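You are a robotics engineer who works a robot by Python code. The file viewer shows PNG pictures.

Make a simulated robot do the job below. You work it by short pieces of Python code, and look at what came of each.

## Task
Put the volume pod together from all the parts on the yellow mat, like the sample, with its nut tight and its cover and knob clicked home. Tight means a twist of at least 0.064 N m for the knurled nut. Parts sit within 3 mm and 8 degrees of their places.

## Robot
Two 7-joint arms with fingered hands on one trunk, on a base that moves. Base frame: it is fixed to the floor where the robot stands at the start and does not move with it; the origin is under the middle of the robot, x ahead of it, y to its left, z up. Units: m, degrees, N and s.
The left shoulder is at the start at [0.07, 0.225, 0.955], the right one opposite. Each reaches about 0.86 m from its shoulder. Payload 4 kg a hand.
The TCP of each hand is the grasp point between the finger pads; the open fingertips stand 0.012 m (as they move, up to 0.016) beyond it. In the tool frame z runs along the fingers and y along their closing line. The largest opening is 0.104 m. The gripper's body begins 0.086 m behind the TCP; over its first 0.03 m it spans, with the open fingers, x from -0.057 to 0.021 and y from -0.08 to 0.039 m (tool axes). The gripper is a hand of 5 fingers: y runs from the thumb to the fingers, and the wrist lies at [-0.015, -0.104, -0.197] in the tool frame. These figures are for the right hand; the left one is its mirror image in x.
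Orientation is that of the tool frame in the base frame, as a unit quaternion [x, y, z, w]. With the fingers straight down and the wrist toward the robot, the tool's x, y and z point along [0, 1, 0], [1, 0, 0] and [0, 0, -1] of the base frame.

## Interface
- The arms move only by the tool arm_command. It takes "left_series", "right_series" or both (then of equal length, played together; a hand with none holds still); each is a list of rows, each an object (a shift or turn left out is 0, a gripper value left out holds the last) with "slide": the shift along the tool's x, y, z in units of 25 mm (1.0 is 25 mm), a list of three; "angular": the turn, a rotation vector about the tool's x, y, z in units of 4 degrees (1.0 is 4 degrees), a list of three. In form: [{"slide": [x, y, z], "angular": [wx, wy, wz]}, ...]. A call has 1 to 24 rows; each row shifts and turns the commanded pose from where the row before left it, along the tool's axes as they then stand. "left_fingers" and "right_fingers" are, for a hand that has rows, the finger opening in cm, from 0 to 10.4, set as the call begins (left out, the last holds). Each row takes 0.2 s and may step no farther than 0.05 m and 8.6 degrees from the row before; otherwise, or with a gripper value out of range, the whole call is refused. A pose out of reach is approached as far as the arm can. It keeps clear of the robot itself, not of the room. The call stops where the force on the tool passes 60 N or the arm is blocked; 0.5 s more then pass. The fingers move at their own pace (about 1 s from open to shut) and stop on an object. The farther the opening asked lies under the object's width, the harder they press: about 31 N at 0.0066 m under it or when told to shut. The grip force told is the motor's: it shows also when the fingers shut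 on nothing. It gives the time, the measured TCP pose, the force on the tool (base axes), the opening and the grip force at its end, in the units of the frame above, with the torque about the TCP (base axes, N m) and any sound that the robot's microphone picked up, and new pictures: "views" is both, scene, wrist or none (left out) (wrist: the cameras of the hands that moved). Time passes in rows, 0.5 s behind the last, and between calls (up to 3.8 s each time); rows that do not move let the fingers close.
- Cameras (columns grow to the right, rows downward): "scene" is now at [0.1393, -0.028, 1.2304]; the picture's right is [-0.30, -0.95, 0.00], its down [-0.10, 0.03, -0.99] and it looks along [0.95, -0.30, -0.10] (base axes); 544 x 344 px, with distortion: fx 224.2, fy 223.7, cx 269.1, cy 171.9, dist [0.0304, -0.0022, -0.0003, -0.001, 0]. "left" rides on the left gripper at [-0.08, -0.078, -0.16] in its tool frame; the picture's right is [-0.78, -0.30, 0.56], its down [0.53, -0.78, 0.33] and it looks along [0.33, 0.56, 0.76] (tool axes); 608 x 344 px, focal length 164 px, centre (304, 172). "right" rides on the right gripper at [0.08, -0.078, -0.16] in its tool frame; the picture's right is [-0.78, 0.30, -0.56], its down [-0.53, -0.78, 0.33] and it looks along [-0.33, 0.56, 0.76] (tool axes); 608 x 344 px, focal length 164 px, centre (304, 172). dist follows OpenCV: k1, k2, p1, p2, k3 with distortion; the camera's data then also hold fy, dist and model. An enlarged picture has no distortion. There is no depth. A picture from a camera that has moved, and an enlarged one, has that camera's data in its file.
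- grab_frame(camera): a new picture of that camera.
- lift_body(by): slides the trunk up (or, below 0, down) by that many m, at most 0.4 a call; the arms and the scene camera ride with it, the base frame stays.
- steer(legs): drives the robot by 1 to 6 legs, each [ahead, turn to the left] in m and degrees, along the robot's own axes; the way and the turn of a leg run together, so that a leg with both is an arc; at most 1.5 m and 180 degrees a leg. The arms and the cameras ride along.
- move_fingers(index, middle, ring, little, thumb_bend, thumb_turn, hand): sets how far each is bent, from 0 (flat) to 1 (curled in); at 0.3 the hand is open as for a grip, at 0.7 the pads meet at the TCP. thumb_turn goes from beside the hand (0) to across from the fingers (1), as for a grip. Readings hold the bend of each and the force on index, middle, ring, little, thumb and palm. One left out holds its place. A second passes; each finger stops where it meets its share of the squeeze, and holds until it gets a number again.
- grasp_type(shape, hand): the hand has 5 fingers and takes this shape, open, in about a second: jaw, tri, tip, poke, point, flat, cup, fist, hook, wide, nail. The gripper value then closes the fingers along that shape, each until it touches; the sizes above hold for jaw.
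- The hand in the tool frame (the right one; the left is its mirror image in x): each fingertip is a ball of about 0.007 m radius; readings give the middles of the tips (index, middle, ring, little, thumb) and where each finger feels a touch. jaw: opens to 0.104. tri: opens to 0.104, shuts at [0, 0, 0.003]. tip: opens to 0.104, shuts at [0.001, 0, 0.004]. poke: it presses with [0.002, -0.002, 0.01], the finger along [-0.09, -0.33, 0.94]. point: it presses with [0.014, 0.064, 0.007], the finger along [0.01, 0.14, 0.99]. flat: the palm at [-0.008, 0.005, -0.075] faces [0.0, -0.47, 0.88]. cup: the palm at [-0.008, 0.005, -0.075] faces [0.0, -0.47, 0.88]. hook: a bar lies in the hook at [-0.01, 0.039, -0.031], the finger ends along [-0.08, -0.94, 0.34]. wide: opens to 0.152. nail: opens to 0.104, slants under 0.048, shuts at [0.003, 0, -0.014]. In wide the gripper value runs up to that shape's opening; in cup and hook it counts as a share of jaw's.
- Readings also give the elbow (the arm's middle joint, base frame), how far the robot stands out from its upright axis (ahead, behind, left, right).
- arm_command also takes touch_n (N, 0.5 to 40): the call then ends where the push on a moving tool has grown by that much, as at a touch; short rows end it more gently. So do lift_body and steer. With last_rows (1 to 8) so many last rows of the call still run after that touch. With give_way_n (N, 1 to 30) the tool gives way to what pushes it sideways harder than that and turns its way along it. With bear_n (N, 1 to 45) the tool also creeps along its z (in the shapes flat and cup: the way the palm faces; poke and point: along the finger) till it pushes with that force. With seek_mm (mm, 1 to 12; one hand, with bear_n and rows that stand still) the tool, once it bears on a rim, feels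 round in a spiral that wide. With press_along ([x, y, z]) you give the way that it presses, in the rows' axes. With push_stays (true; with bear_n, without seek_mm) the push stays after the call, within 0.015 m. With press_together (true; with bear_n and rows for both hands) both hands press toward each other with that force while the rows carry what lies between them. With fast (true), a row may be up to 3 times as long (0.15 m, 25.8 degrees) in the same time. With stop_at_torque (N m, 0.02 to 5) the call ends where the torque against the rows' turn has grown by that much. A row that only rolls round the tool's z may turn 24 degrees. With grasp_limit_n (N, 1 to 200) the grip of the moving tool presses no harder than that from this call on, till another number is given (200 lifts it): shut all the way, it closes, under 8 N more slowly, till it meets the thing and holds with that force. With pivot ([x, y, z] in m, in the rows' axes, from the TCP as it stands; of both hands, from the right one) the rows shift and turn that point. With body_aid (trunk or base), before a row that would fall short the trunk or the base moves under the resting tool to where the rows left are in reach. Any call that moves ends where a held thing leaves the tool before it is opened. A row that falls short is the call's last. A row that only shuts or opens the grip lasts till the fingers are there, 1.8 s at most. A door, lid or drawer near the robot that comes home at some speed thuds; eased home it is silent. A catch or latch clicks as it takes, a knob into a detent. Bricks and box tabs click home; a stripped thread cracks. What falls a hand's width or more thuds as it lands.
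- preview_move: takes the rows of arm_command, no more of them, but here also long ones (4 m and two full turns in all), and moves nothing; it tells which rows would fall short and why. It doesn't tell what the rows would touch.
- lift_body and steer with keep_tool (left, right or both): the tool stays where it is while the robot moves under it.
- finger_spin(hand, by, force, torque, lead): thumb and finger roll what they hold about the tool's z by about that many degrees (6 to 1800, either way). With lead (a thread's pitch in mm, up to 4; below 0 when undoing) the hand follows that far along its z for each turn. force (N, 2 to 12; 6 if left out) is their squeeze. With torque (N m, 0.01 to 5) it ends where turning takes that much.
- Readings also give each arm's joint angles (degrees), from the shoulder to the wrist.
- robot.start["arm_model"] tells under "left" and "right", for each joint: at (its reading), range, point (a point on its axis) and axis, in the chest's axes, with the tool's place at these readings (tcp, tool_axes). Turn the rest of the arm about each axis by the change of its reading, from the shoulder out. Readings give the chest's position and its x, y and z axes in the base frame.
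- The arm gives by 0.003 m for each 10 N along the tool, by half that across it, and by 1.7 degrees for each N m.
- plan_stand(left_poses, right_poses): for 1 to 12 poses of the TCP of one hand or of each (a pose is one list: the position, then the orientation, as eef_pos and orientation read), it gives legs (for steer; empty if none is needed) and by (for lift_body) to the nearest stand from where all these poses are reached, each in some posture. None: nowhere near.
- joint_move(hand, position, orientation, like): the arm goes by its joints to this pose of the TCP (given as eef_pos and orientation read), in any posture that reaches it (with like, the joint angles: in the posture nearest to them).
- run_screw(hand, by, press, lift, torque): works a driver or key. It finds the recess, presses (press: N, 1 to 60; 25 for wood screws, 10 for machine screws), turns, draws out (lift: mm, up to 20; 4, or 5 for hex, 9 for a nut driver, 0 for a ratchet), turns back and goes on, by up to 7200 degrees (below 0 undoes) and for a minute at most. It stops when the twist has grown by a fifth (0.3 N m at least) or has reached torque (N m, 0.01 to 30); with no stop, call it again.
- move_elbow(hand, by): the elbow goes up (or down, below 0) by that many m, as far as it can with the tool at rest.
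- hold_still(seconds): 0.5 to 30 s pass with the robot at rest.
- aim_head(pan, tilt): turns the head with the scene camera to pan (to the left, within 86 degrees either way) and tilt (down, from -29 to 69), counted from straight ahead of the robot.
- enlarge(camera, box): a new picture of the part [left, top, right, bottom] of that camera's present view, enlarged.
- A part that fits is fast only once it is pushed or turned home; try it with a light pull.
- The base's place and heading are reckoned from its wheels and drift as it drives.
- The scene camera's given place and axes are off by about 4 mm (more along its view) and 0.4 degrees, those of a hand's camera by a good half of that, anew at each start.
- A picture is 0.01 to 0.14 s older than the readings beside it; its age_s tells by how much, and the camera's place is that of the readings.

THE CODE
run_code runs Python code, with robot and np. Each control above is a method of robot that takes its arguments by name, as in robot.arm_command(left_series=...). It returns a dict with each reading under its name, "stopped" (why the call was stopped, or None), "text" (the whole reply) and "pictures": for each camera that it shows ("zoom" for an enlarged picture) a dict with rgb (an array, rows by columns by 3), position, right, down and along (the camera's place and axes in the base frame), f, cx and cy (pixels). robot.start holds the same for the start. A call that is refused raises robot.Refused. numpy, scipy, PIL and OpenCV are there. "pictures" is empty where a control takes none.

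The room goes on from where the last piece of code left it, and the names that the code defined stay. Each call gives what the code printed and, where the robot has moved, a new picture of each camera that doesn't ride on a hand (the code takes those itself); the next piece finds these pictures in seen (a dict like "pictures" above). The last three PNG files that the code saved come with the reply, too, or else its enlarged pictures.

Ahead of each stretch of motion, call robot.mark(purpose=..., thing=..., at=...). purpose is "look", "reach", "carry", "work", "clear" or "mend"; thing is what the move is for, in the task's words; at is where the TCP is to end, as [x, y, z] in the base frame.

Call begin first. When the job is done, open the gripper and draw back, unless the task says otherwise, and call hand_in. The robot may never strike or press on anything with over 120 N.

Request:
begin()

```text
The code runs in /workdir/runs/start0.
time: 0.0
left_eef_pos: [0.5935, 0.1485, 1.0312]
left_orientation: [0.707, 0.707, 0.0, -0.001]
left_force: [0.4, -0.3, 0.4]
left_moment: [0.01, -0.01, 0.01]
left_gripper_width: 0.104
left_finger_force: 0.1
left_shape: jaw
left_bend: [0.3, 0.3, 0.3, 0.3, 0.3, 0.97]
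left_finger forces: [0.1, 0.0, 0.0, 0.0, 0.1, 0.1]
left_fingertips: [[-0.0064, 0.0573, 0.0036], [0.0108, 0.0593, 0.0043], [0.0282, 0.0598, 0.0004], [0.0431, 0.0572, -0.0198], [0.0003, -0.0587, 0.0026]]
left_joint angles: [94.5, 21.7, -42.6, 83.3, 52.4, -115.2, 40.0]
left_elbow: [0.3789, 0.3346, 0.9923]
right_eef_pos: [0.5063, -0.3185, 1.0608]
right_orientation: [0.708, 0.707, 0.0, 0.0]
right_force: [0.8, 0.3, -0.4]
right_moment: [-0.01, -0.01, 0.0]
right_gripper_width: 0.1038
right_finger_force: 0.1
right_shape: jaw
right_bend: [0.3, 0.3, 0.3, 0.3, 0.3, 0.97]
right_finger forces: [0.1, 0.1, 0.1, 0.1, 0.0, 0.0]
right_fingertips: [[0.0058, 0.058, 0.0033], [-0.0119, 0.0586, 0.0043], [-0.028, 0.0588, -0.0001], [-0.0429, 0.057, -0.0182], [0.0, -0.0587, 0.0016]]
right_joint angles: [100.7, 51.4, -44.3, 94.9, -105.4, 114.9, -146.4]
right_elbow: [0.2825, -0.4718, 1.0107]
trunk travel left (down, up): [-0.45, 0.49]
robot x, y, heading: [-0.0004, -0.0005, 0.0]
stands out: [0.67, 0.27, 0.414, 0.554]
chest position: [-0.0005, -0.0012, 0.954]
chest axes: [[1.0, 0.0, -0.0002], [0.0, 1.0, 0.0001], [0.0002, -0.0001, 1.0]]
head pan, tilt: [-17.4, 5.9]
at 0 s; pictures: scene
```

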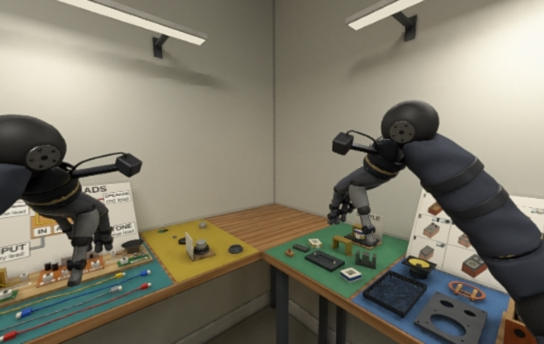

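```python
print(robot.start.keys())
p=robot.start['pictures']['scene']
print({k:v for k,v in p.items() if k!='rgb'})
r=robot.enlarge(camera='scene',box=[140,200,270,290])
print(r['text'])
print(robot.start['arm_model'])
from PIL import Image
Image.fromarray(r['pictures']['zoom']['rgb']).save('z.png')
```

```text
dict_keys(['stopped', 'text', 'time', 'left_eef_pos', 'left_orientation', 'left_force', 'left_moment', 'left_gripper_width', 'left_finger_force', 'left_shape', 'left_bend', 'left_finger forces', 'left_fingertips', 'left_joint angles', 'left_elbow', 'right_eef_pos', 'right_orientation', 'right_force', 'right_moment', 'right_gripper_width', 'right_finger_force', 'right_shape', 'right_bend', 'right_finger forces', 'right_fingertips', 'right_joint angles', 'right_elbow', 'trunk travel left (down, up)', 'robot x, y, heading', 'stands out', 'chest position', 'chest axes', 'head pan, tilt', 'pictures', 'arm_model'])
{'position': array([ 0.1393, -0.028 ,  1.2304]), 'right': array([-0.2992, -0.9542,  0.    ]), 'down': array([-0.0983,  0.0309, -0.9947]), 'along': array([ 0.9491, -0.2976, -0.1031]), 'f': 224.2, 'cx': 269.1, 'cy': 171.9, 'fy': 223.7, 'dist': array([ 0.0304, -0.0022, -0.0003, -0.001 ,  0.    ]), 'model': 'radial', 'age_s': 0.026}
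3.86 times; it has an f, cx and cy of its own
{'left': {'at': [94.53, 21.71, -42.62, 83.32, 52.43, -115.17, 40.01], 'range': [[-66.0, 170.0], [-23.0, 147.0], [-147.0, 147.0], [2.0, 144.0], [-164.0, 164.0], [-115.0, 115.0], [-172.0, 172.0]], 'point': [[0.0698, 0.1551, 0.0001], [0.0698, 0.2251, 0.0001], [0.1615, 0.2617, 0.0073], [0.3793, 0.3346, 0.0394], [0.4268, 0.2856, 0.1142], [0.4896, 0.163, 0.2737], [0.5227, 0.163, 0.2298]], 'axis': [[0.0, -1.0, 0.0001], [-0.0792, 0.0001, 0.9969], [-0.9262, -0.3699, -0.0735], [0.3249, -0.6837, -0.6534], [-0.2978, 0.5818, -0.7569], [-0.5134, -0.766, -0.3868], [-0.6018, 0.0, 0.7987]], 'slides': [False, False, False, False, False, False, False], 'tcp': [0.594, 0.148, 0.0765], 'tool_axes': [[-0.0001, 1.0, -0.0001], [1.0, 0.0001, -0.0001], [-0.0001, -0.0001, -1.0]]}, 'right': {'at': [100.71, 51.36, -44.33, 94.88, -105.45, 114.93, -146.44], 'range': [[-66.0, 170.0], [-23.0, 147.0], [-147.0, 147.0], [2.0, 144.0], [-164.0, 164.0], [-115.0, 115.0], [-172.0, 172.0]], 'point': [[0.0698, -0.1549, 0.0001], [0.0698, -0.2249, 0.0001], [0.1306, -0.3023, 0.0116], [0.2804, -0.4739, 0.0545], [0.3279, -0.439, 0.1367], [0.4016, -0.3334, 0.3036], [0.4347, -0.3333, 0.2597]], 'axis': [[0.0, -1.0, 0.0001], [0.186, -0.0001, -0.9826], [0.6136, -0.7811, 0.1162], [-0.6789, -0.4466, 0.5827], [0.3495, 0.5013, 0.7915], [-0.4415, 0.8333, -0.3328], [0.602, 0.0001, -0.7985]], 'slides': [False, False, False, False, False, False, False], 'tcp': [0.5061, -0.3183, 0.1064], 'tool_axes': [[-0.0002, 1.0, -0.0001], [1.0, 0.0002, 0.0003], [0.0003, -0.0001, -1.0]]}}
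at 0 s; pictures: z.png
```

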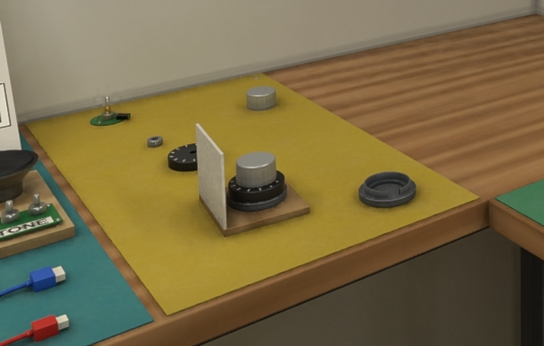

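```python
from PIL import Image
def zoom(cam,box,name=None):
    r=robot.enlarge(camera=cam,box=box)
    z=r['pictures']['zoom']
    if name: Image.fromarray(z['rgb']).save(name)
    return z
z1=zoom('scene',[150,212,222,258],'a.png')
z2=zoom('scene',[180,225,252,271],'b.png')
print({k:v for k,v in z1.items() if k!='rgb'}, z1['rgb'].shape)
z3=zoom('scene',[0,160,290,344],'c.png')
```

```text
{'position': array([ 0.1393, -0.028 ,  1.2304]), 'right': array([-0.2992, -0.9542,  0.    ]), 'down': array([-0.0983,  0.0309, -0.9947]), 'along': array([ 0.9491, -0.2976, -0.1031]), 'f': 1686.9, 'cx': 891.2, 'cy': -299.7, 'age_s': 0.026} (346, 544, 3)
at 0 s; pictures: a.png, b.png, c.png
```

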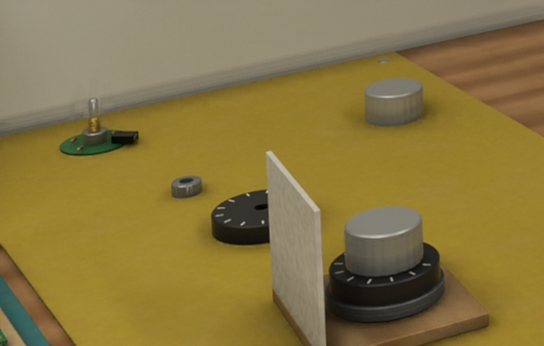

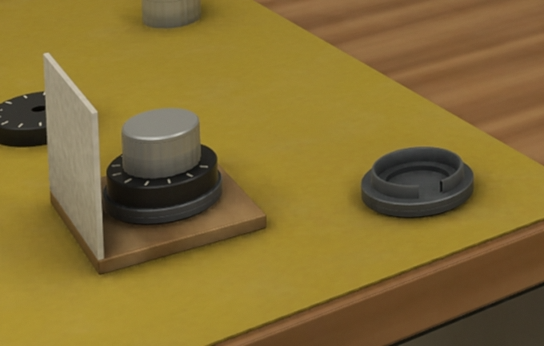

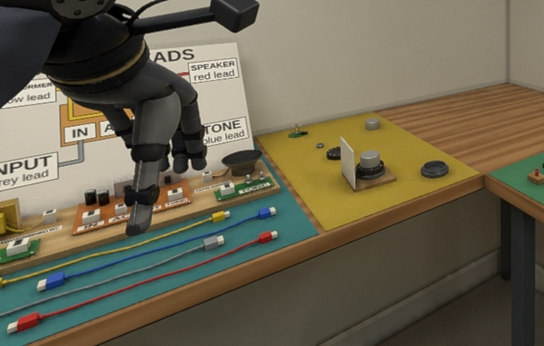

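```python
L=robot.grab_frame(camera='left')['pictures']['left']
R=robot.grab_frame(camera='right')['pictures']['right']
S=robot.grab_frame(camera='scene')['pictures']['scene']
for n,p in (('L',L),('R',R),('S',S)):
    Image.fromarray(p['rgb']).resize((p['rgb'].shape[1]*2,p['rgb'].shape[0]*2),Image.LANCZOS).save(n+'.png')
    print({k:v for k,v in p.items() if k!='rgb'})
```

```text
{'position': array([0.5159, 0.0666, 1.1908]), 'right': array([-0.2969, -0.7753, -0.5575]), 'down': array([-0.7765,  0.5358, -0.3316]), 'along': array([ 0.5557,  0.3344, -0.7612]), 'f': 164.0, 'cx': 304.0, 'cy': 172.0, 'age_s': 0.026}
{'position': array([ 0.4282, -0.2381,  1.2195]), 'right': array([ 0.296 , -0.7758,  0.5572]), 'down': array([-0.7754, -0.5358, -0.3341]), 'along': array([ 0.5578, -0.3331, -0.7602]), 'f': 164.0, 'cx': 304.0, 'cy': 172.0, 'age_s': 0.04}
{'position': array([ 0.1393, -0.028 ,  1.2304]), 'right': array([-0.2992, -0.9542,  0.    ]), 'down': array([-0.0983,  0.0309, -0.9947]), 'along': array([ 0.9491, -0.2976, -0.1031]), 'f': 224.2, 'cx': 269.1, 'cy': 171.9, 'fy': 223.7, 'dist': array([ 0.0304, -0.0022, -0.0003, -0.001 ,  0.    ]), 'model': 'radial', 'age_s': 0.026}
at 0 s; pictures: L.png, R.png, S.png
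```

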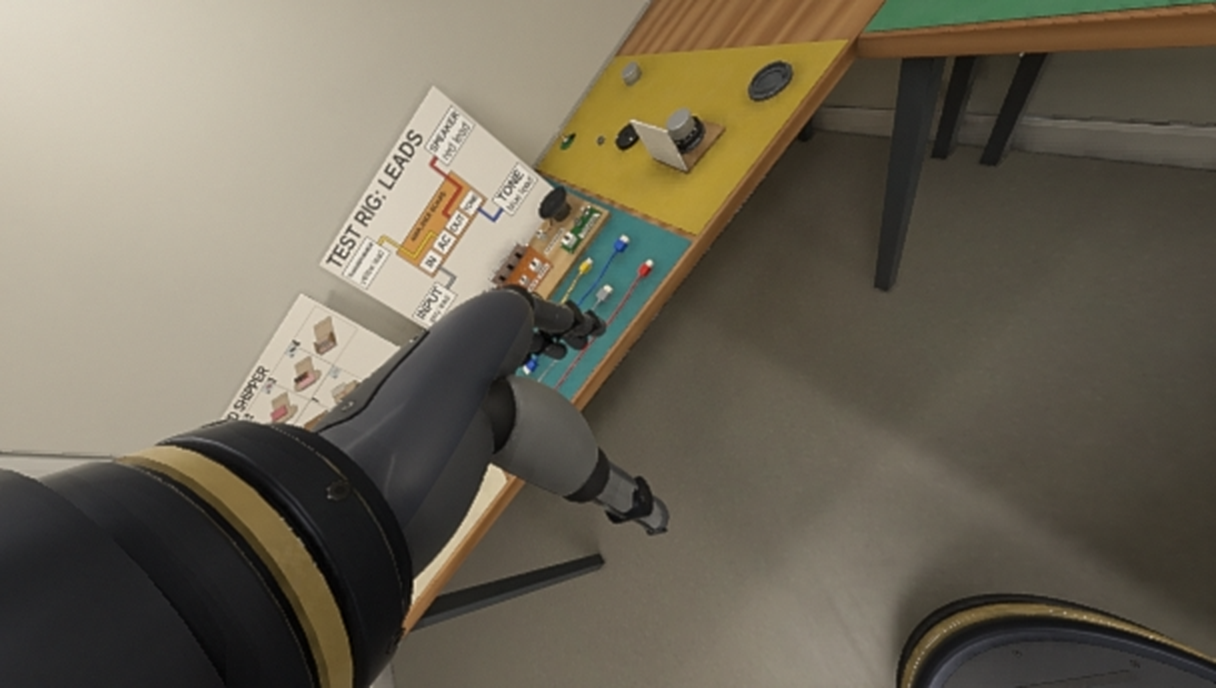

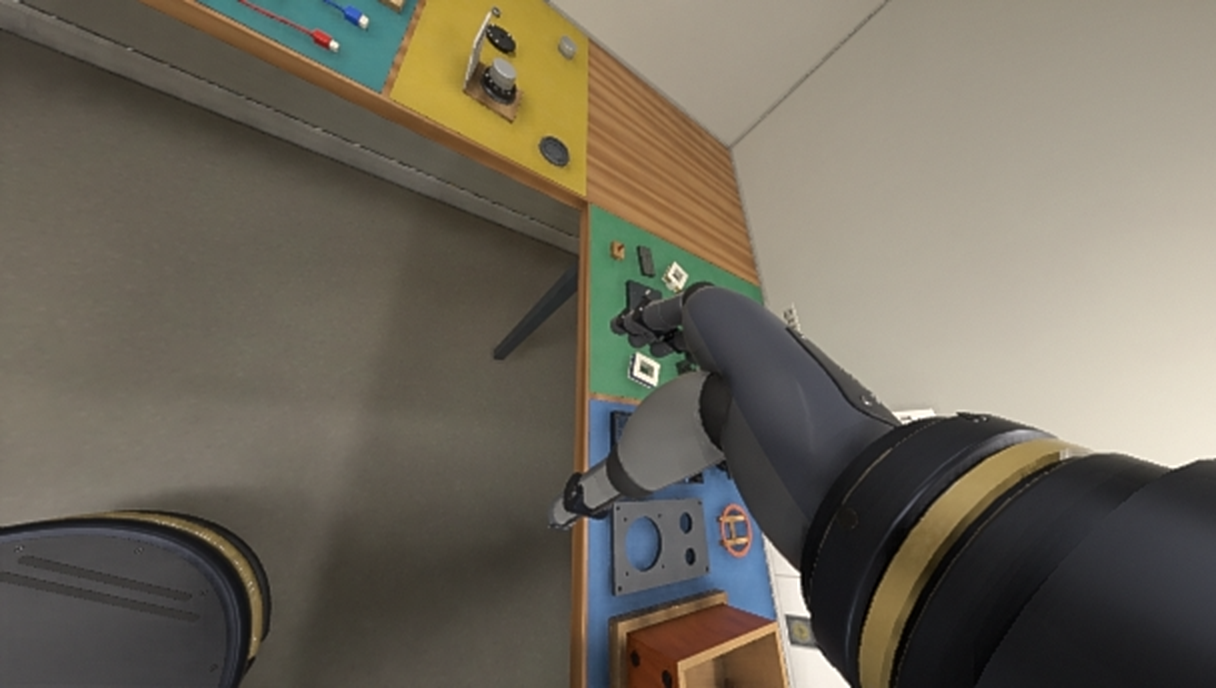

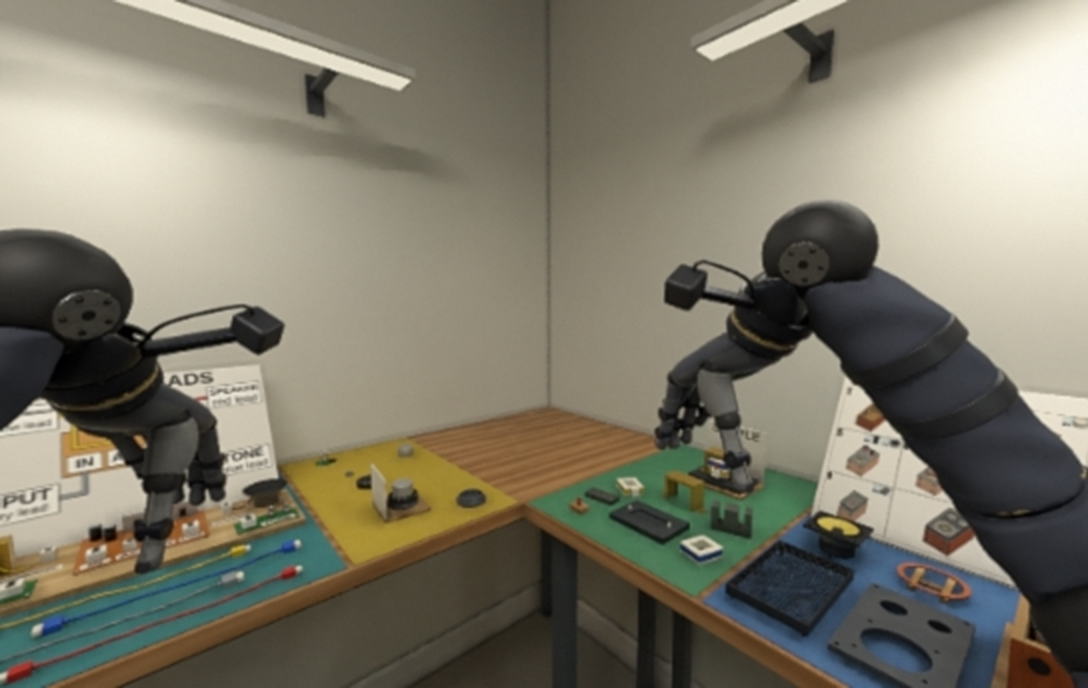

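```python
zL=zoom('left',[265,10,435,120],'a.png')
zR=zoom('right',[185,0,315,105],'b.png')
zS=zoom('scene',[135,205,270,290],'c.png')
for z in (zL,zR,zS): print({k:v for k,v in z.items() if k!='rgb'}, z['rgb'].shape)
```

```text
{'position': array([0.5159, 0.0666, 1.1908]), 'right': array([-0.2969, -0.7753, -0.5575]), 'down': array([-0.7765,  0.5358, -0.3316]), 'along': array([ 0.5557,  0.3344, -0.7612]), 'f': 513.0, 'cx': 160.1, 'cy': 506.6, 'age_s': 0.026} (344, 608, 3)
{'position': array([ 0.4282, -0.2381,  1.2195]), 'right': array([ 0.296 , -0.7758,  0.5572]), 'down': array([-0.7754, -0.5358, -0.3341]), 'along': array([ 0.5578, -0.3331, -0.7602]), 'f': 537.4, 'cx': 480.9, 'cy': 563.5, 'age_s': 0.04} (344, 608, 3)
{'position': array([ 0.1393, -0.028 ,  1.2304]), 'right': array([-0.2992, -0.9542,  0.    ]), 'down': array([-0.0983,  0.0309, -0.9947]), 'along': array([ 0.9491, -0.2976, -0.1031]), 'f': 914.5, 'cx': 540.0, 'cy': -133.8, 'age_s': 0.026} (346, 544, 3)
at 0 s; pictures: a.png, b.png, c.png
```

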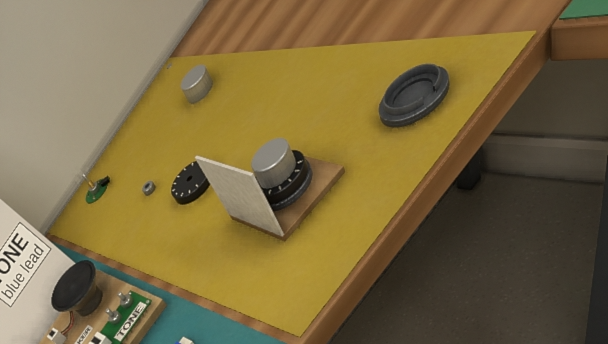

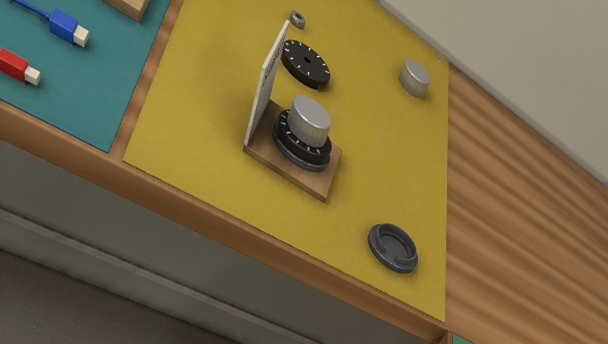

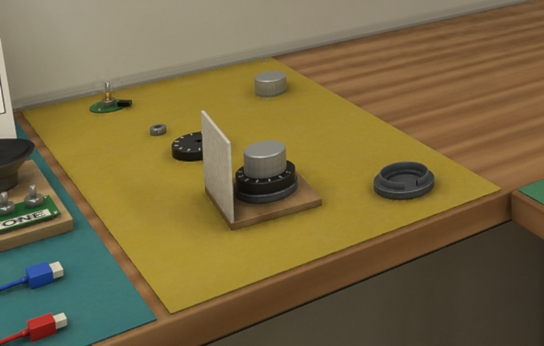

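```python
import cv2
def ray(p,u,v):
    fy=p.get('fy',p['f'])
    x=(u-p['cx'])/p['f']; y=(v-p['cy'])/fy
    if 'dist' in p and p.get('dist') is not None:
        K=np.array([[p['f'],0,p['cx']],[0,fy,p['cy']],[0,0,1]])
        x,y=cv2.undistortPoints(np.array([[[u,v]]],float),K,np.array(p['dist']))[0,0]
    d=np.array(p['along'])+x*np.array(p['right'])+y*np.array(p['down'])
    return np.array(p['position']),d/np.linalg.norm(d)
def tri(obs):
    A=np.zeros((3,3));b=np.zeros(3);rs=[]
    for p,u,v in obs:
        o,d=ray(p,u,v);M=np.eye(3)-np.outer(d,d);A+=M;b+=M@o;rs.append((o,d))
    X=np.linalg.solve(A,b)
    return X,[float(np.linalg.norm(np.cross(X-o,d))) for o,d in rs]
def onz(p,u,v,z):
    o,d=ray(p,u,v);return o+d*(z-o[2])/d[2]
def proj(p,X):
    X=np.asarray(X,float)-p['position']
    x=X@p['right'];y=X@p['down'];z=X@p['along']
    x=x/z;y=y/z
    if 'dist' in p and p.get('dist') is not None:
        k1,k2,p1,p2,k3=p['dist'];r2=x*x+y*y
        f=1+k1*r2+k2*r2*r2+k3*r2**3
        x,y=x*f+2*p1*x*y+p2*(r2+2*x*x),y*f+p1*(r2+2*y*y)+2*p2*x*y
    return np.stack([p['cx']+p['f']*x,p['cy']+p.get('fy',p['f'])*y],-1)
np.set_printoptions(precision=4,suppress=True)
pts={'matFL':[(zL,302,336),(zR,123,160),(zS,171,313)],
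'matFR':[(zL,536,31),(zR,445,321),(zS,501,189)],
'matBR':[(zL,169,58),(zR,449,62),(zS,274,58)],
'matBL':[(zL,48,234),(zS,22,110)],
'knobtop':[(zL,192,77),(zR,416,71),(zS,270,77)],
'sampletop':[(zL,270,154),(zR,311,110),(zS,264,148)],
'base':[(zL,414,93),(zR,393,246),(zS,404,176)],
'nut':[(zL,148,186),(zR,298,17),(zS,158,127)],
'cover':[(zL,189,180),(zR,307,61),(zS,194,141)],
'pottop':[(zL,84,174),(zS,107,83)],
'cardtop1':[(zL,196,157),(zR,287,22),(zS,203,111)],
'cardtop2':[(zL,252,176),(zR,263,68),(zS,230,143)],
}
for k,o in pts.items(): print(k,*tri(o))
```

```text
matFL [0.8701 0.0405 0.806 ] [0.00374492445759686, 0.0034495844591063704, 0.005658186922396207]
matFR [ 0.99   -0.2588  0.8098] [0.004131191307453291, 0.004348349296394718, 0.005729078643419853]
matBR [ 1.5185 -0.0514  0.8033] [0.004820071247878935, 0.002976808444546384, 0.0061161920211468745]
matBL [1.2887 0.2334 0.8436] [0.002847597705953751, 0.0028475977059536192]
knobtop [ 1.3556 -0.0451  0.8279] [0.004431913042581165, 0.003723971263001113, 0.007640735718202098]
sampletop [ 1.0437 -0.0338  0.8593] [0.004257003827094528, 0.0037164736665579842, 0.006748965167033944]
base [ 1.019  -0.1662  0.8216] [0.004040468010071694, 0.00475744369380689, 0.007017413459287906]
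nut [1.2587 0.0828 0.8123] [0.005571315532475626, 0.0034140516573723406, 0.00788245987105543]
cover [1.1953 0.0377 0.8139] [0.0062555205906698885, 0.004881310063426262, 0.010131387952255615]
pottop [1.2562 0.138  0.8777] [0.00342158057306254, 0.003421580573062783]
cardtop1 [1.0828 0.0237 0.8886] [0.003998219352534798, 0.003300304628250137, 0.006728147798900053]
cardtop2 [ 0.9906 -0.0028  0.8889] [0.003994418373231876, 0.003199556569793177, 0.005857226151913782]
at 0 s; pictures: none, as the robot has not moved
```

```python
zt=0.807
print('front edge', onz(L,860/2,40/2,zt), onz(L,410/2,620/2,zt), onz(R,0,105/2*0+0,zt))
print('corner', tri([(L,860/2,36/2),(R,586/2,203/2),(S,525/2,503/2)]))
print('right edge', onz(R,582/2,680/2,zt), onz(R,586/2,400/2,zt), onz(L,1200/2,8/2,zt))
print('leg foot', tri([(L,882/2,290/2),(R,498/2,357/2)]))
print('leg foot L', onz(L,600/2,562/2,0))
for z in (0.2,0.25,0.3,0.35):
    print(z,[onz(L,u/2,v/2,z)[:2] for u,v in ((900,670),(930,615),(1000,597),(1100,610),(1210,660))],[onz(R,u/2,v/2,z)[:2] for u,v in ((268,620),(230,545),(130,512),(10,528),(250,680))])
for k,(u,v) in dict(pot=(107,107),nut=(158,131),cover=(193,150),knob=(270,89),base=(404,185),matBL=(22,110),matBR=(274,58),matFL=(171,313),matFR=(501,189)).items():
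    print(k,onz(zS,u,v,zt))
print('L',onz(zL,96,192,zt),onz(zL,169,58,zt),onz(zL,48,234,zt))
za=zoom('left',[430,280,608,344],'a.png');zb=zoom('right',[0,240,178,344],'b.png')
```

```text
front edge [ 0.9715 -0.2631  0.807 ] [0.5604 0.7501 0.807 ] [0.6633 0.2385 0.807 ]
corner (array([ 0.9758, -0.2661,  0.8118]), [0.0026194762060316647, 0.004567344045476121, 0.005769944645809705])
right edge [ 0.3347 -0.5333  0.807 ] [ 0.624  -0.4179  0.807 ] [ 0.7351 -0.3672  0.807 ]
leg foot (array([ 0.9829, -0.3596, -0.0444]), [0.007915191746927848, 0.00791519174692753])
leg foot L [0.5735 0.9393 0.    ]
0.2 [array([0.216 , 0.1769]), array([0.2797, 0.0766]), array([ 0.2816, -0.0387]), array([ 0.2402, -0.1426]), array([ 0.1687, -0.2029])] [array([ 0.1754, -0.2254]), array([ 0.2642, -0.0905]), array([0.2699, 0.0678]), array([0.2118, 0.1673]), array([ 0.0947, -0.2591])]
0.25 [array([0.2311, 0.1714]), array([0.2916, 0.0761]), array([ 0.2934, -0.0334]), array([ 0.2541, -0.132 ]), array([ 0.1862, -0.1893])] [array([ 0.1878, -0.226 ]), array([ 0.2723, -0.0978]), array([0.2776, 0.0528]), array([0.2224, 0.1474]), array([ 0.1111, -0.2581])]
0.3 [array([0.2463, 0.1658]), array([0.3035, 0.0756]), array([ 0.3052, -0.0281]), array([ 0.268 , -0.1215]), array([ 0.2037, -0.1757])] [array([ 0.2002, -0.2266]), array([ 0.2803, -0.105 ]), array([0.2854, 0.0378]), array([0.233 , 0.1275]), array([ 0.1274, -0.257 ])]
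0.35 [array([0.2614, 0.1602]), array([0.3154, 0.0751]), array([ 0.3171, -0.0228]), array([ 0.2819, -0.1109]), array([ 0.2212, -0.1621])] [array([ 0.2126, -0.2272]), array([ 0.2883, -0.1122]), array([0.2932, 0.0228]), array([0.2436, 0.1076]), array([ 0.1438, -0.256 ])]
pot [1.3745 0.1603 0.807 ]
nut [1.2712 0.091  0.807 ]
cover [1.2005 0.0481 0.807 ]
knob [ 1.3815 -0.0382  0.807 ]
base [ 1.0422 -0.1644  0.807 ]
matBL [1.3952 0.2607 0.807 ]
matBR [ 1.5186 -0.0464  0.807 ]
matFL [0.8737 0.0457 0.807 ]
matFR [ 1.0036 -0.2573  0.807 ]
L [1.3563 0.1473 0.807 ] [ 1.4972 -0.0512  0.807 ] [1.372  0.2482 0.807 ]
at 0 s; pictures: a.png, b.png
```

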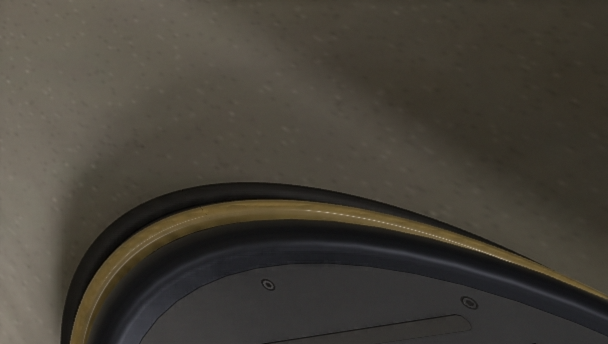

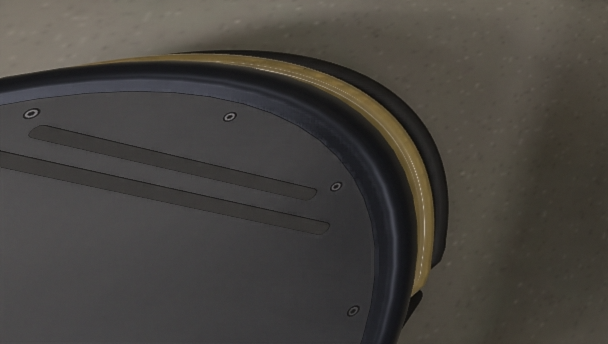

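```python
from scipy.spatial.transform import Rotation as Rot
from scipy.optimize import least_squares
AM=robot.start['arm_model']
def fk(hand,q,full=False):
    m=AM[hand];R=np.eye(3);t=np.zeros(3);P=[]
    for i in range(7):
        a=np.array(m['axis'][i]);a=a/np.linalg.norm(a);p=np.array(m['point'][i])
        P.append(R@p+t)
        Ri=Rot.from_rotvec(a*np.radians(q[i]-m['at'][i])).as_matrix()
        t=t+R@(p-Ri@p);R=R@Ri
    T=np.array(m['tool_axes']).T
    if full: return R@np.array(m['tcp'])+t,R@T,np.array(P)
    return R@np.array(m['tcp'])+t,R@T
def ik(hand,pos,Rm,q0=None,n=1,seed=0):
    m=AM[hand];lo,hi=np.array(m['range']).T;rng=np.random.default_rng(seed);out=[]
    for k in range(n):
        q=np.array(q0 if q0 is not None else m['at'],float) if k==0 else rng.uniform(lo,hi)
        q=np.clip(q,lo+.1,hi-.1);qs=q.copy()
        def f(q):
            p,R=fk(hand,q)
            return np.r_[(p-pos)*100,Rot.from_matrix(R@Rm.T).as_rotvec()*20,(q-qs)*1e-4]
        s=least_squares(f,q,bounds=(lo,hi),max_nfev=60)
        out.append((np.linalg.norm(s.fun[:6]),s.x))
    out.sort(key=lambda a:a[0]);return out
def Rdown(yaw,pitch=0,roll=0):
    # yaw: heading of tool y in base frame (deg); pitch>0 leans the fingers forward (toward tool y)
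    R0=np.array([[0,1,0],[1,0,0],[0,0,-1.]]).T
    return Rot.from_euler('z',yaw,degrees=True).as_matrix()@R0@Rot.from_euler('x',-pitch,degrees=True).as_matrix()@Rot.from_euler('y',roll,degrees=True).as_matrix()
print(Rdown(0,10))
for h in ('left','right'):
    p,R,P=fk(h,AM[h]['at'],True);print(P,np.linalg.norm(P[3]-P[1]),np.linalg.norm(P[5]-P[3]))
C=np.array([0.976,-0.266]);ua=np.radians(22.3);U=np.array([np.cos(ua),np.sin(ua)]);V=np.array([-U[1],U[0]])
parts=dict(pot=(1.365,0.153),nut=(1.265,0.087),cover=(1.197,0.043),knob=(1.37,-0.042),base=(1.03,-0.165),sample=(1.045,-0.034))
for k,p in parts.items(): print(k,(np.array(p)-C)@U,(np.array(p)-C)@V)
def tochest(pw,Rw,stand):
    x,y,h,zc=stand;Rz=Rot.from_euler('z',h,degrees=True).as_matrix()
    return Rz.T@(np.array(pw)-np.array([x,y,zc])),Rz.T@Rw
import time
for (u,v,h,zc) in [(-0.27,0.30,0,1.05),(-0.27,0.30,0,1.15),(-0.22,0.30,5,1.15),(-0.22,0.30,15,1.15)]:
    xy=C+u*U+v*V;st=(*xy,h,zc);print(u,v,st)
    for hand in ('left','right'):
        for k in ('pot','nut','cover','knob','base'):
            ok=[]
            for yaw in range(-120,121,20):
                p,R=tochest([*parts[k],0.82],Rdown(yaw),st)
                e,q=ik(hand,p,R)[0]
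                if e<0.1: ok.append(yaw)
            print('  ',hand,k,ok)
```

```text
[[ 0.      0.9848  0.1736]
 [ 1.      0.      0.    ]
 [ 0.      0.1736 -0.9848]]
[[0.0698 0.1551 0.0001]
 [0.0698 0.2251 0.0001]
 [0.1615 0.2617 0.0073]
 [0.3793 0.3346 0.0394]
 [0.4268 0.2856 0.1142]
 [0.4896 0.163  0.2737]
 [0.5227 0.163  0.2298]] 0.33064329722527264 0.3106592023423739
[[ 0.0698 -0.1549  0.0001]
 [ 0.0698 -0.2249  0.0001]
 [ 0.1306 -0.3023  0.0116]
 [ 0.2804 -0.4739  0.0545]
 [ 0.3279 -0.439   0.1367]
 [ 0.4016 -0.3334  0.3036]
 [ 0.4347 -0.3333  0.2597]] 0.3306247419658728 0.31061310339391673
pot 0.5188987112947224 0.24005442594685977
nut 0.4013336329272298 0.21693620048629864
cover 0.3217233010577205 0.2020299917252965
knob 0.44953080877849544 0.05774125006398714
base 0.0882863969052618 0.07295554894239771
sample 0.15187329957934811 0.18846617965800014
-0.27 0.3 (np.float64(0.6123565281771373), np.float64(-0.09089024755709674), 0, 1.05)
   left pot [-40, -20, 0, 20, 40, 60]
   left nut [-100, -80, -60, -40, -20, 0, 20, 40, 60, 80, 100, 120]
   left cover [-120, -100, -80, -60, -40, -20, 0, 20, 40, 60, 80, 100, 120]
   left knob [-40, -20, 0, 20, 40]
   left base [-120, -100, -80, -60, -40, -20, 0, 20, 40, 60, 80]
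   right pot []
   right nut [0, 20, 40]
   right cover [-40, -20, 0, 20, 40, 60]
   right knob [0, 20]
   right base [-120, -100, -80, -60, -40, -20, 0, 20, 40, 60]
-0.27 0.3 (np.float64(0.6123565281771373), np.float64(-0.09089024755709674), 0, 1.15)
   left pot [-40, -20, 0, 20, 40, 60]
   left nut [-100, -80, -60, -40, -20, 0, 20, 40, 60, 80, 100]
   left cover [-120, -100, -80, -60, -40, -20, 0, 20, 40, 60, 80, 100, 120]
   left knob [-40, -20, 0, 20]
   left base [-120, -100, -80, -60, -40, -20, 0, 20, 40, 60, 80]
   right pot []
   right nut [20, 40]
   right cover [-40, -20, 0, 20, 40]
   right knob []
   right base [-120, -100, -80, -60, -40, -20, 0, 20, 40, 60]
-0.22 0.3 (np.float64(0.6586170140964264), np.float64(-0.0719174395806465), 5, 1.15)
   left pot [-60, -40, -20, 0, 20, 40, 60]
   left nut [-120, -100, -80, -60, -40, -20, 0, 20, 40, 60, 80, 100, 120]
   left cover [-120, -100, -80, -60, -40, -20, 0, 20, 40, 60, 80, 100, 120]
   left knob [-40, -20, 0, 20, 40]
   left base [-120, -100, -80, -60, -40, -20, 0, 20, 40, 60]
   right pot []
   right nut [-40, -20, 0, 20, 40]
   right cover [-80, -60, -40, -20, 0, 20, 40, 60]
   right knob [-40, -20, 0, 20, 40]
   right base [-120, -100, -80, -60, -40, -20, 0, 20, 40, 60, 80]
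-0.22 0.3 (np.float64(0.6586170140964264), np.float64(-0.0719174395806465), 15, 1.15)
   left pot [-20, 0, 20, 40]
   left nut [-80, -60, -40, -20, 0, 20, 40, 60, 80]
   left cover [-120, -100, -80, -60, -40, -20, 0, 20, 40, 60, 80, 100, 120]
   left knob []
   left base [-120, -100, -80, -60, -40, -20, 0, 20]
   right pot [0, 20, 40]
   right nut [-60, -40, -20, 0, 20, 40, 60]
   right cover [-120, -100, -80, -60, -40, -20, 0, 20, 40, 60]
   right knob [-60, -40, -20, 0, 20, 40]
   right base [-120, -100, -80, -60, -40, 60, 80]
at 0 s; pictures: none, as the robot has not moved
```

```python
def brief(r,hands=('left','right')):
    print('t',r.get('time'),'stopped',r.get('stopped'))
    for h in hands:
        print(h,'pos',r[h+'_eef_pos'],'q',r[h+'_orientation'],'F',r[h+'_force'],'M',r[h+'_moment'],'w',r[h+'_gripper_width'],'gf',r[h+'_finger_force'],'ff',r[h+'_finger forces'])
robot.mark(purpose='reach',thing='parts on the yellow mat',at=[1.245,-0.077,1.15])
r=robot.lift_body(by=0.12);brief(r)
r=robot.steer(legs=[[0.635,-14]]);print(r['text'])
r=robot.aim_head(pan=17,tilt=48);last=r
S=r['pictures']['scene'];print({k:v for k,v in S.items() if k!='rgb'})
```

```text
t 2.0 stopped None
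left pos [0.5933, 0.1483, 1.1504] q [0.707, 0.707, -0.001, -0.001] F [0.5, 0.2, 0.4] M [-0.01, 0.03, -0.02] w 0.104 gf 0.1 ff [0.1, 0.1, 0.0, 0.1, 0.1, 0.0]
right pos [0.5065, -0.3184, 1.1802] q [0.708, 0.707, 0.0, 0.0] F [-0.6, -0.8, 0.5] M [-0.01, -0.01, 0.02] w 0.1038 gf 0.2 ff [0.0, 0.0, 0.1, 0.1, 0.0, 0.0]
time: 5.7
left_eef_pos: [1.2261, -0.0763, 1.1508]
left_orientation: [0.788, 0.616, 0.0, 0.0]
left_force: [1.1, -0.1, 1.6]
left_moment: [-0.01, 0.03, -0.02]
left_gripper_width: 0.104
left_finger_force: 0.2
left_shape: jaw
left_bend: [0.3, 0.3, 0.3, 0.3, 0.3, 0.97]
left_finger forces: [0.0, 0.0, 0.0, 0.0, 0.0, 0.1]
left_fingertips: [[-0.0064, 0.0573, 0.0036], [0.0108, 0.0593, 0.0043], [0.0282, 0.0598, 0.0004], [0.0431, 0.0572, -0.0198], [0.0003, -0.0587, 0.0026]]
left_joint angles: [94.7, 21.7, -42.8, 83.2, 52.6, -115.1, 40.0]
left_elbow: [1.0626, 0.1563, 1.1126]
right_eef_pos: [1.0278, -0.5066, 1.1814]
right_orientation: [0.788, 0.615, 0.0, -0.001]
right_force: [0.4, 0.8, 0.0]
right_moment: [-0.02, -0.03, 0.02]
right_gripper_width: 0.1038
right_finger_force: 0.0
right_shape: jaw
right_bend: [0.3, 0.3, 0.3, 0.3, 0.3, 0.97]
right_finger forces: [0.0, 0.1, 0.1, 0.1, 0.0, 0.0]
right_fingertips: [[0.0058, 0.058, 0.0033], [-0.0119, 0.0586, 0.0043], [-0.028, 0.0588, -0.0001], [-0.0429, 0.057, -0.0182], [0.0, -0.0587, 0.0016]]
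right_joint angles: [100.7, 51.3, -44.3, 94.9, -105.4, 115.0, -146.5]
right_elbow: [0.7719, -0.6025, 1.1302]
trunk travel left (down, up): [-0.57, 0.37]
robot x, y, heading: [0.6153, -0.0737, -14.1]
stands out: [0.67, 0.27, 0.414, 0.554]
chest position: [0.6132, -0.0758, 1.074]
chest axes: [[0.9703, -0.2418, 0.0004], [0.2418, 0.9703, -0.0001], [-0.0003, 0.0002, 1.0]]
head pan, tilt: [-17.4, 5.9]
{'position': array([ 0.7418, -0.0837,  1.2835]), 'right': array([ 0.0525, -0.9986, -0.0001]), 'down': array([-0.7432, -0.039 , -0.6679]), 'along': array([ 0.667 ,  0.0351, -0.7442]), 'f': 224.2, 'cx': 269.1, 'cy': 171.9, 'fy': 223.7, 'dist': array([ 0.0304, -0.0022, -0.0003, -0.001 ,  0.    ]), 'model': 'radial', 'age_s': 0.033}
at 7 s; pictures: scene
```

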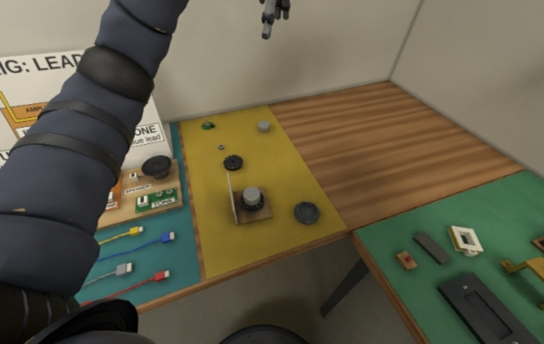

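```python
def zc(cam,u,v,w=60,name=None,scale=2):
    asp=344/544 if cam=='scene' else 344/608
    z=zoom(cam,[u-w/2,v-w*asp/2,u+w/2,v+w*asp/2])
    if name: save(z,name,scale)
    return z
def save(z,name,scale=2):
    im=Image.fromarray(z['rgb']);im.resize((im.width*scale,im.height*scale),Image.BICUBIC).save(name)
Sb=zc('scene',307,213,56,'a.png');Ss=zc('scene',250,200,90,'b.png');Sf=zc('scene',234,145,100,'c.png')
```

```text
at 7 s; pictures: a.png, b.png, c.png
```

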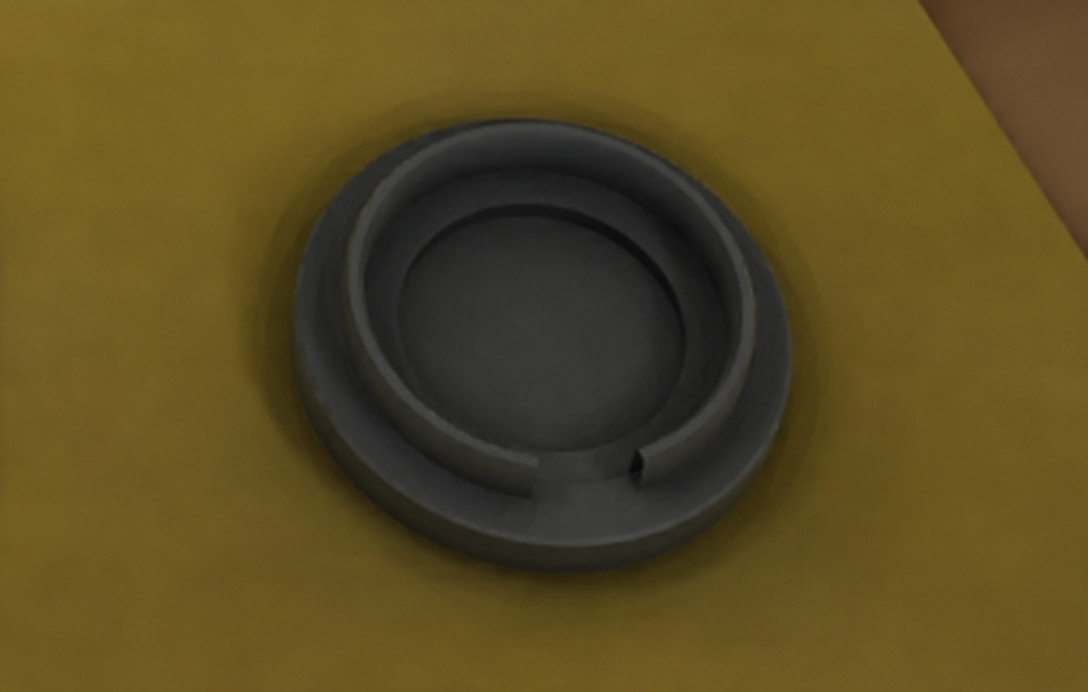

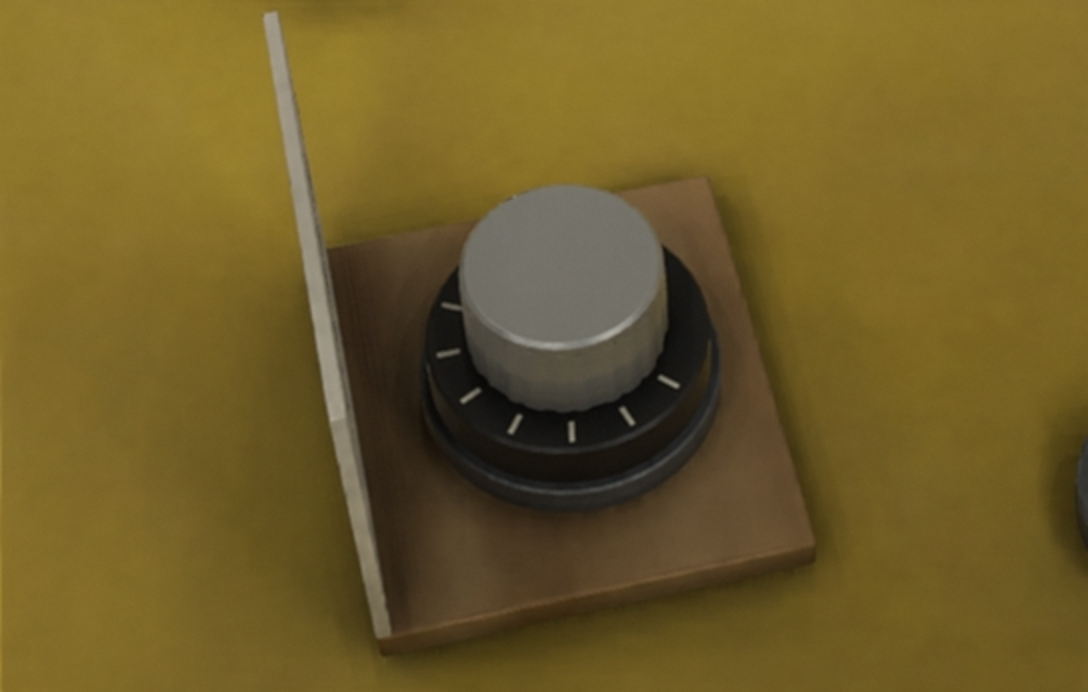

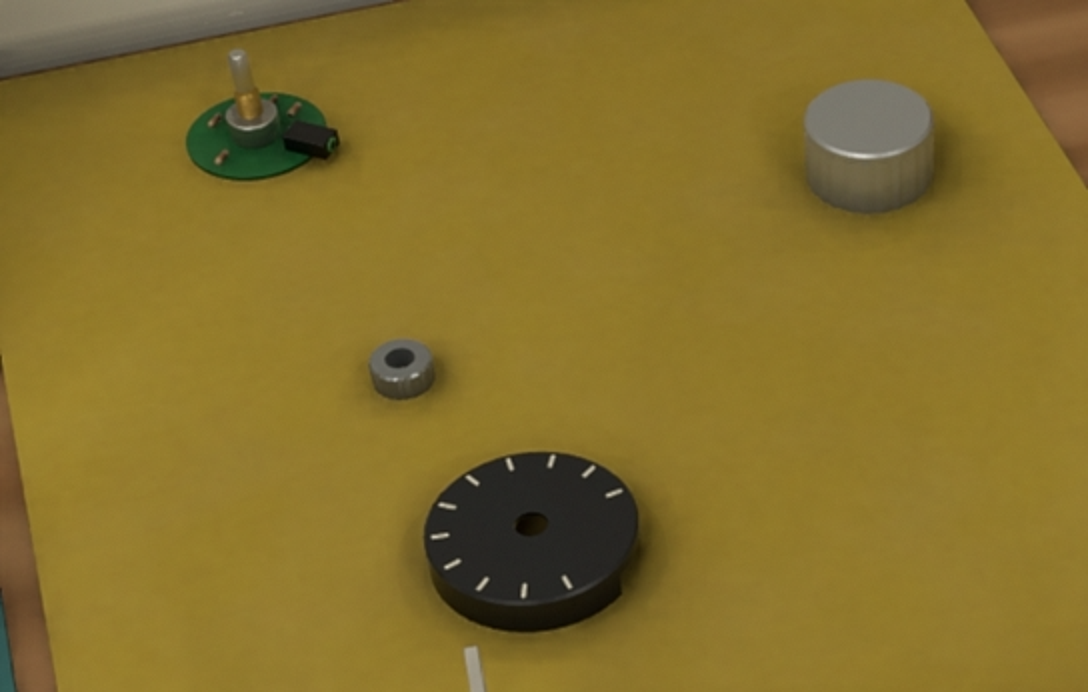

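```python
L=robot.grab_frame(camera='left')['pictures']['left']
R=robot.grab_frame(camera='right')['pictures']['right']
save(L,'a.png');save(R,'b.png')
```

```text
at 7 s; pictures: a.png, b.png
```

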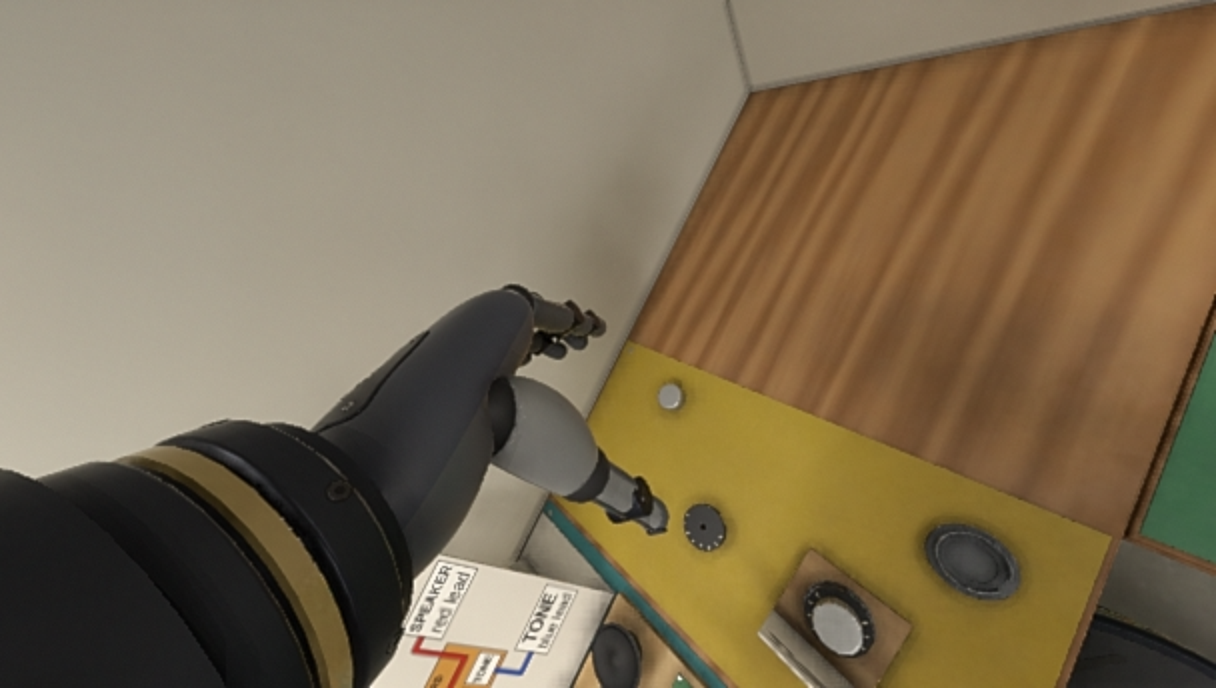

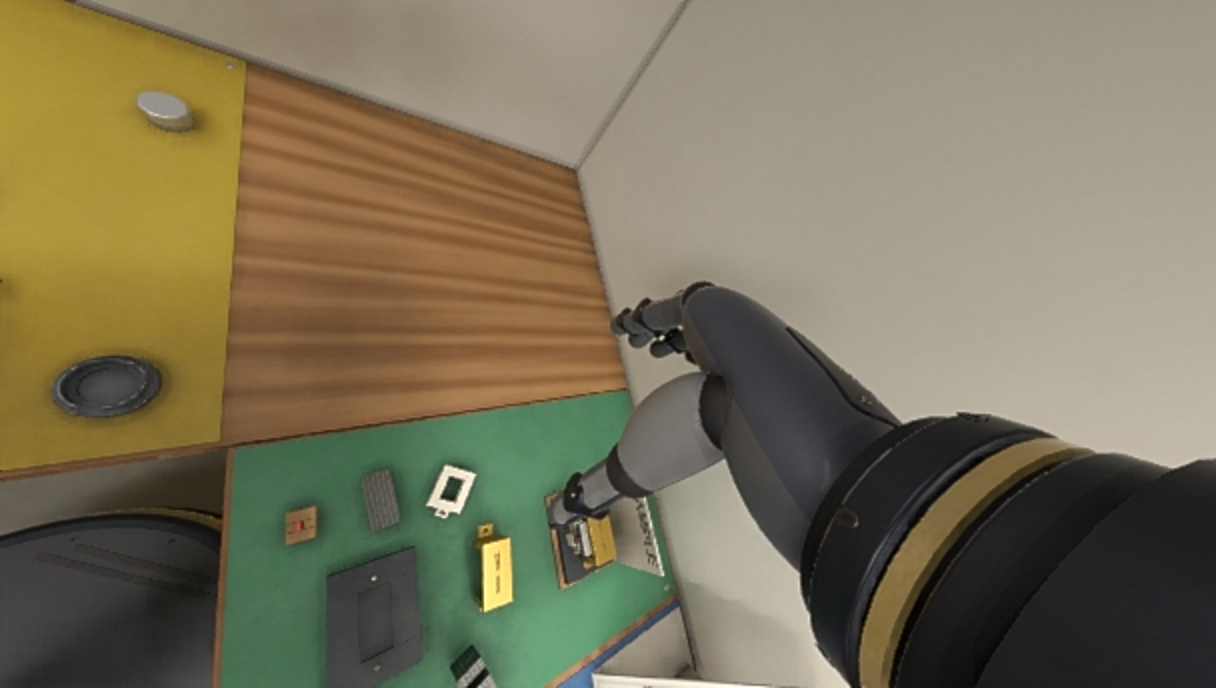

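```python
Lb=zc('left',486,281,90,'a.png');Ls=zc('left',420,305,130,'b.png');Rb=zc('right',54,193,100,'c.png')
```

```text
at 7 s; pictures: a.png, b.png, c.png
```

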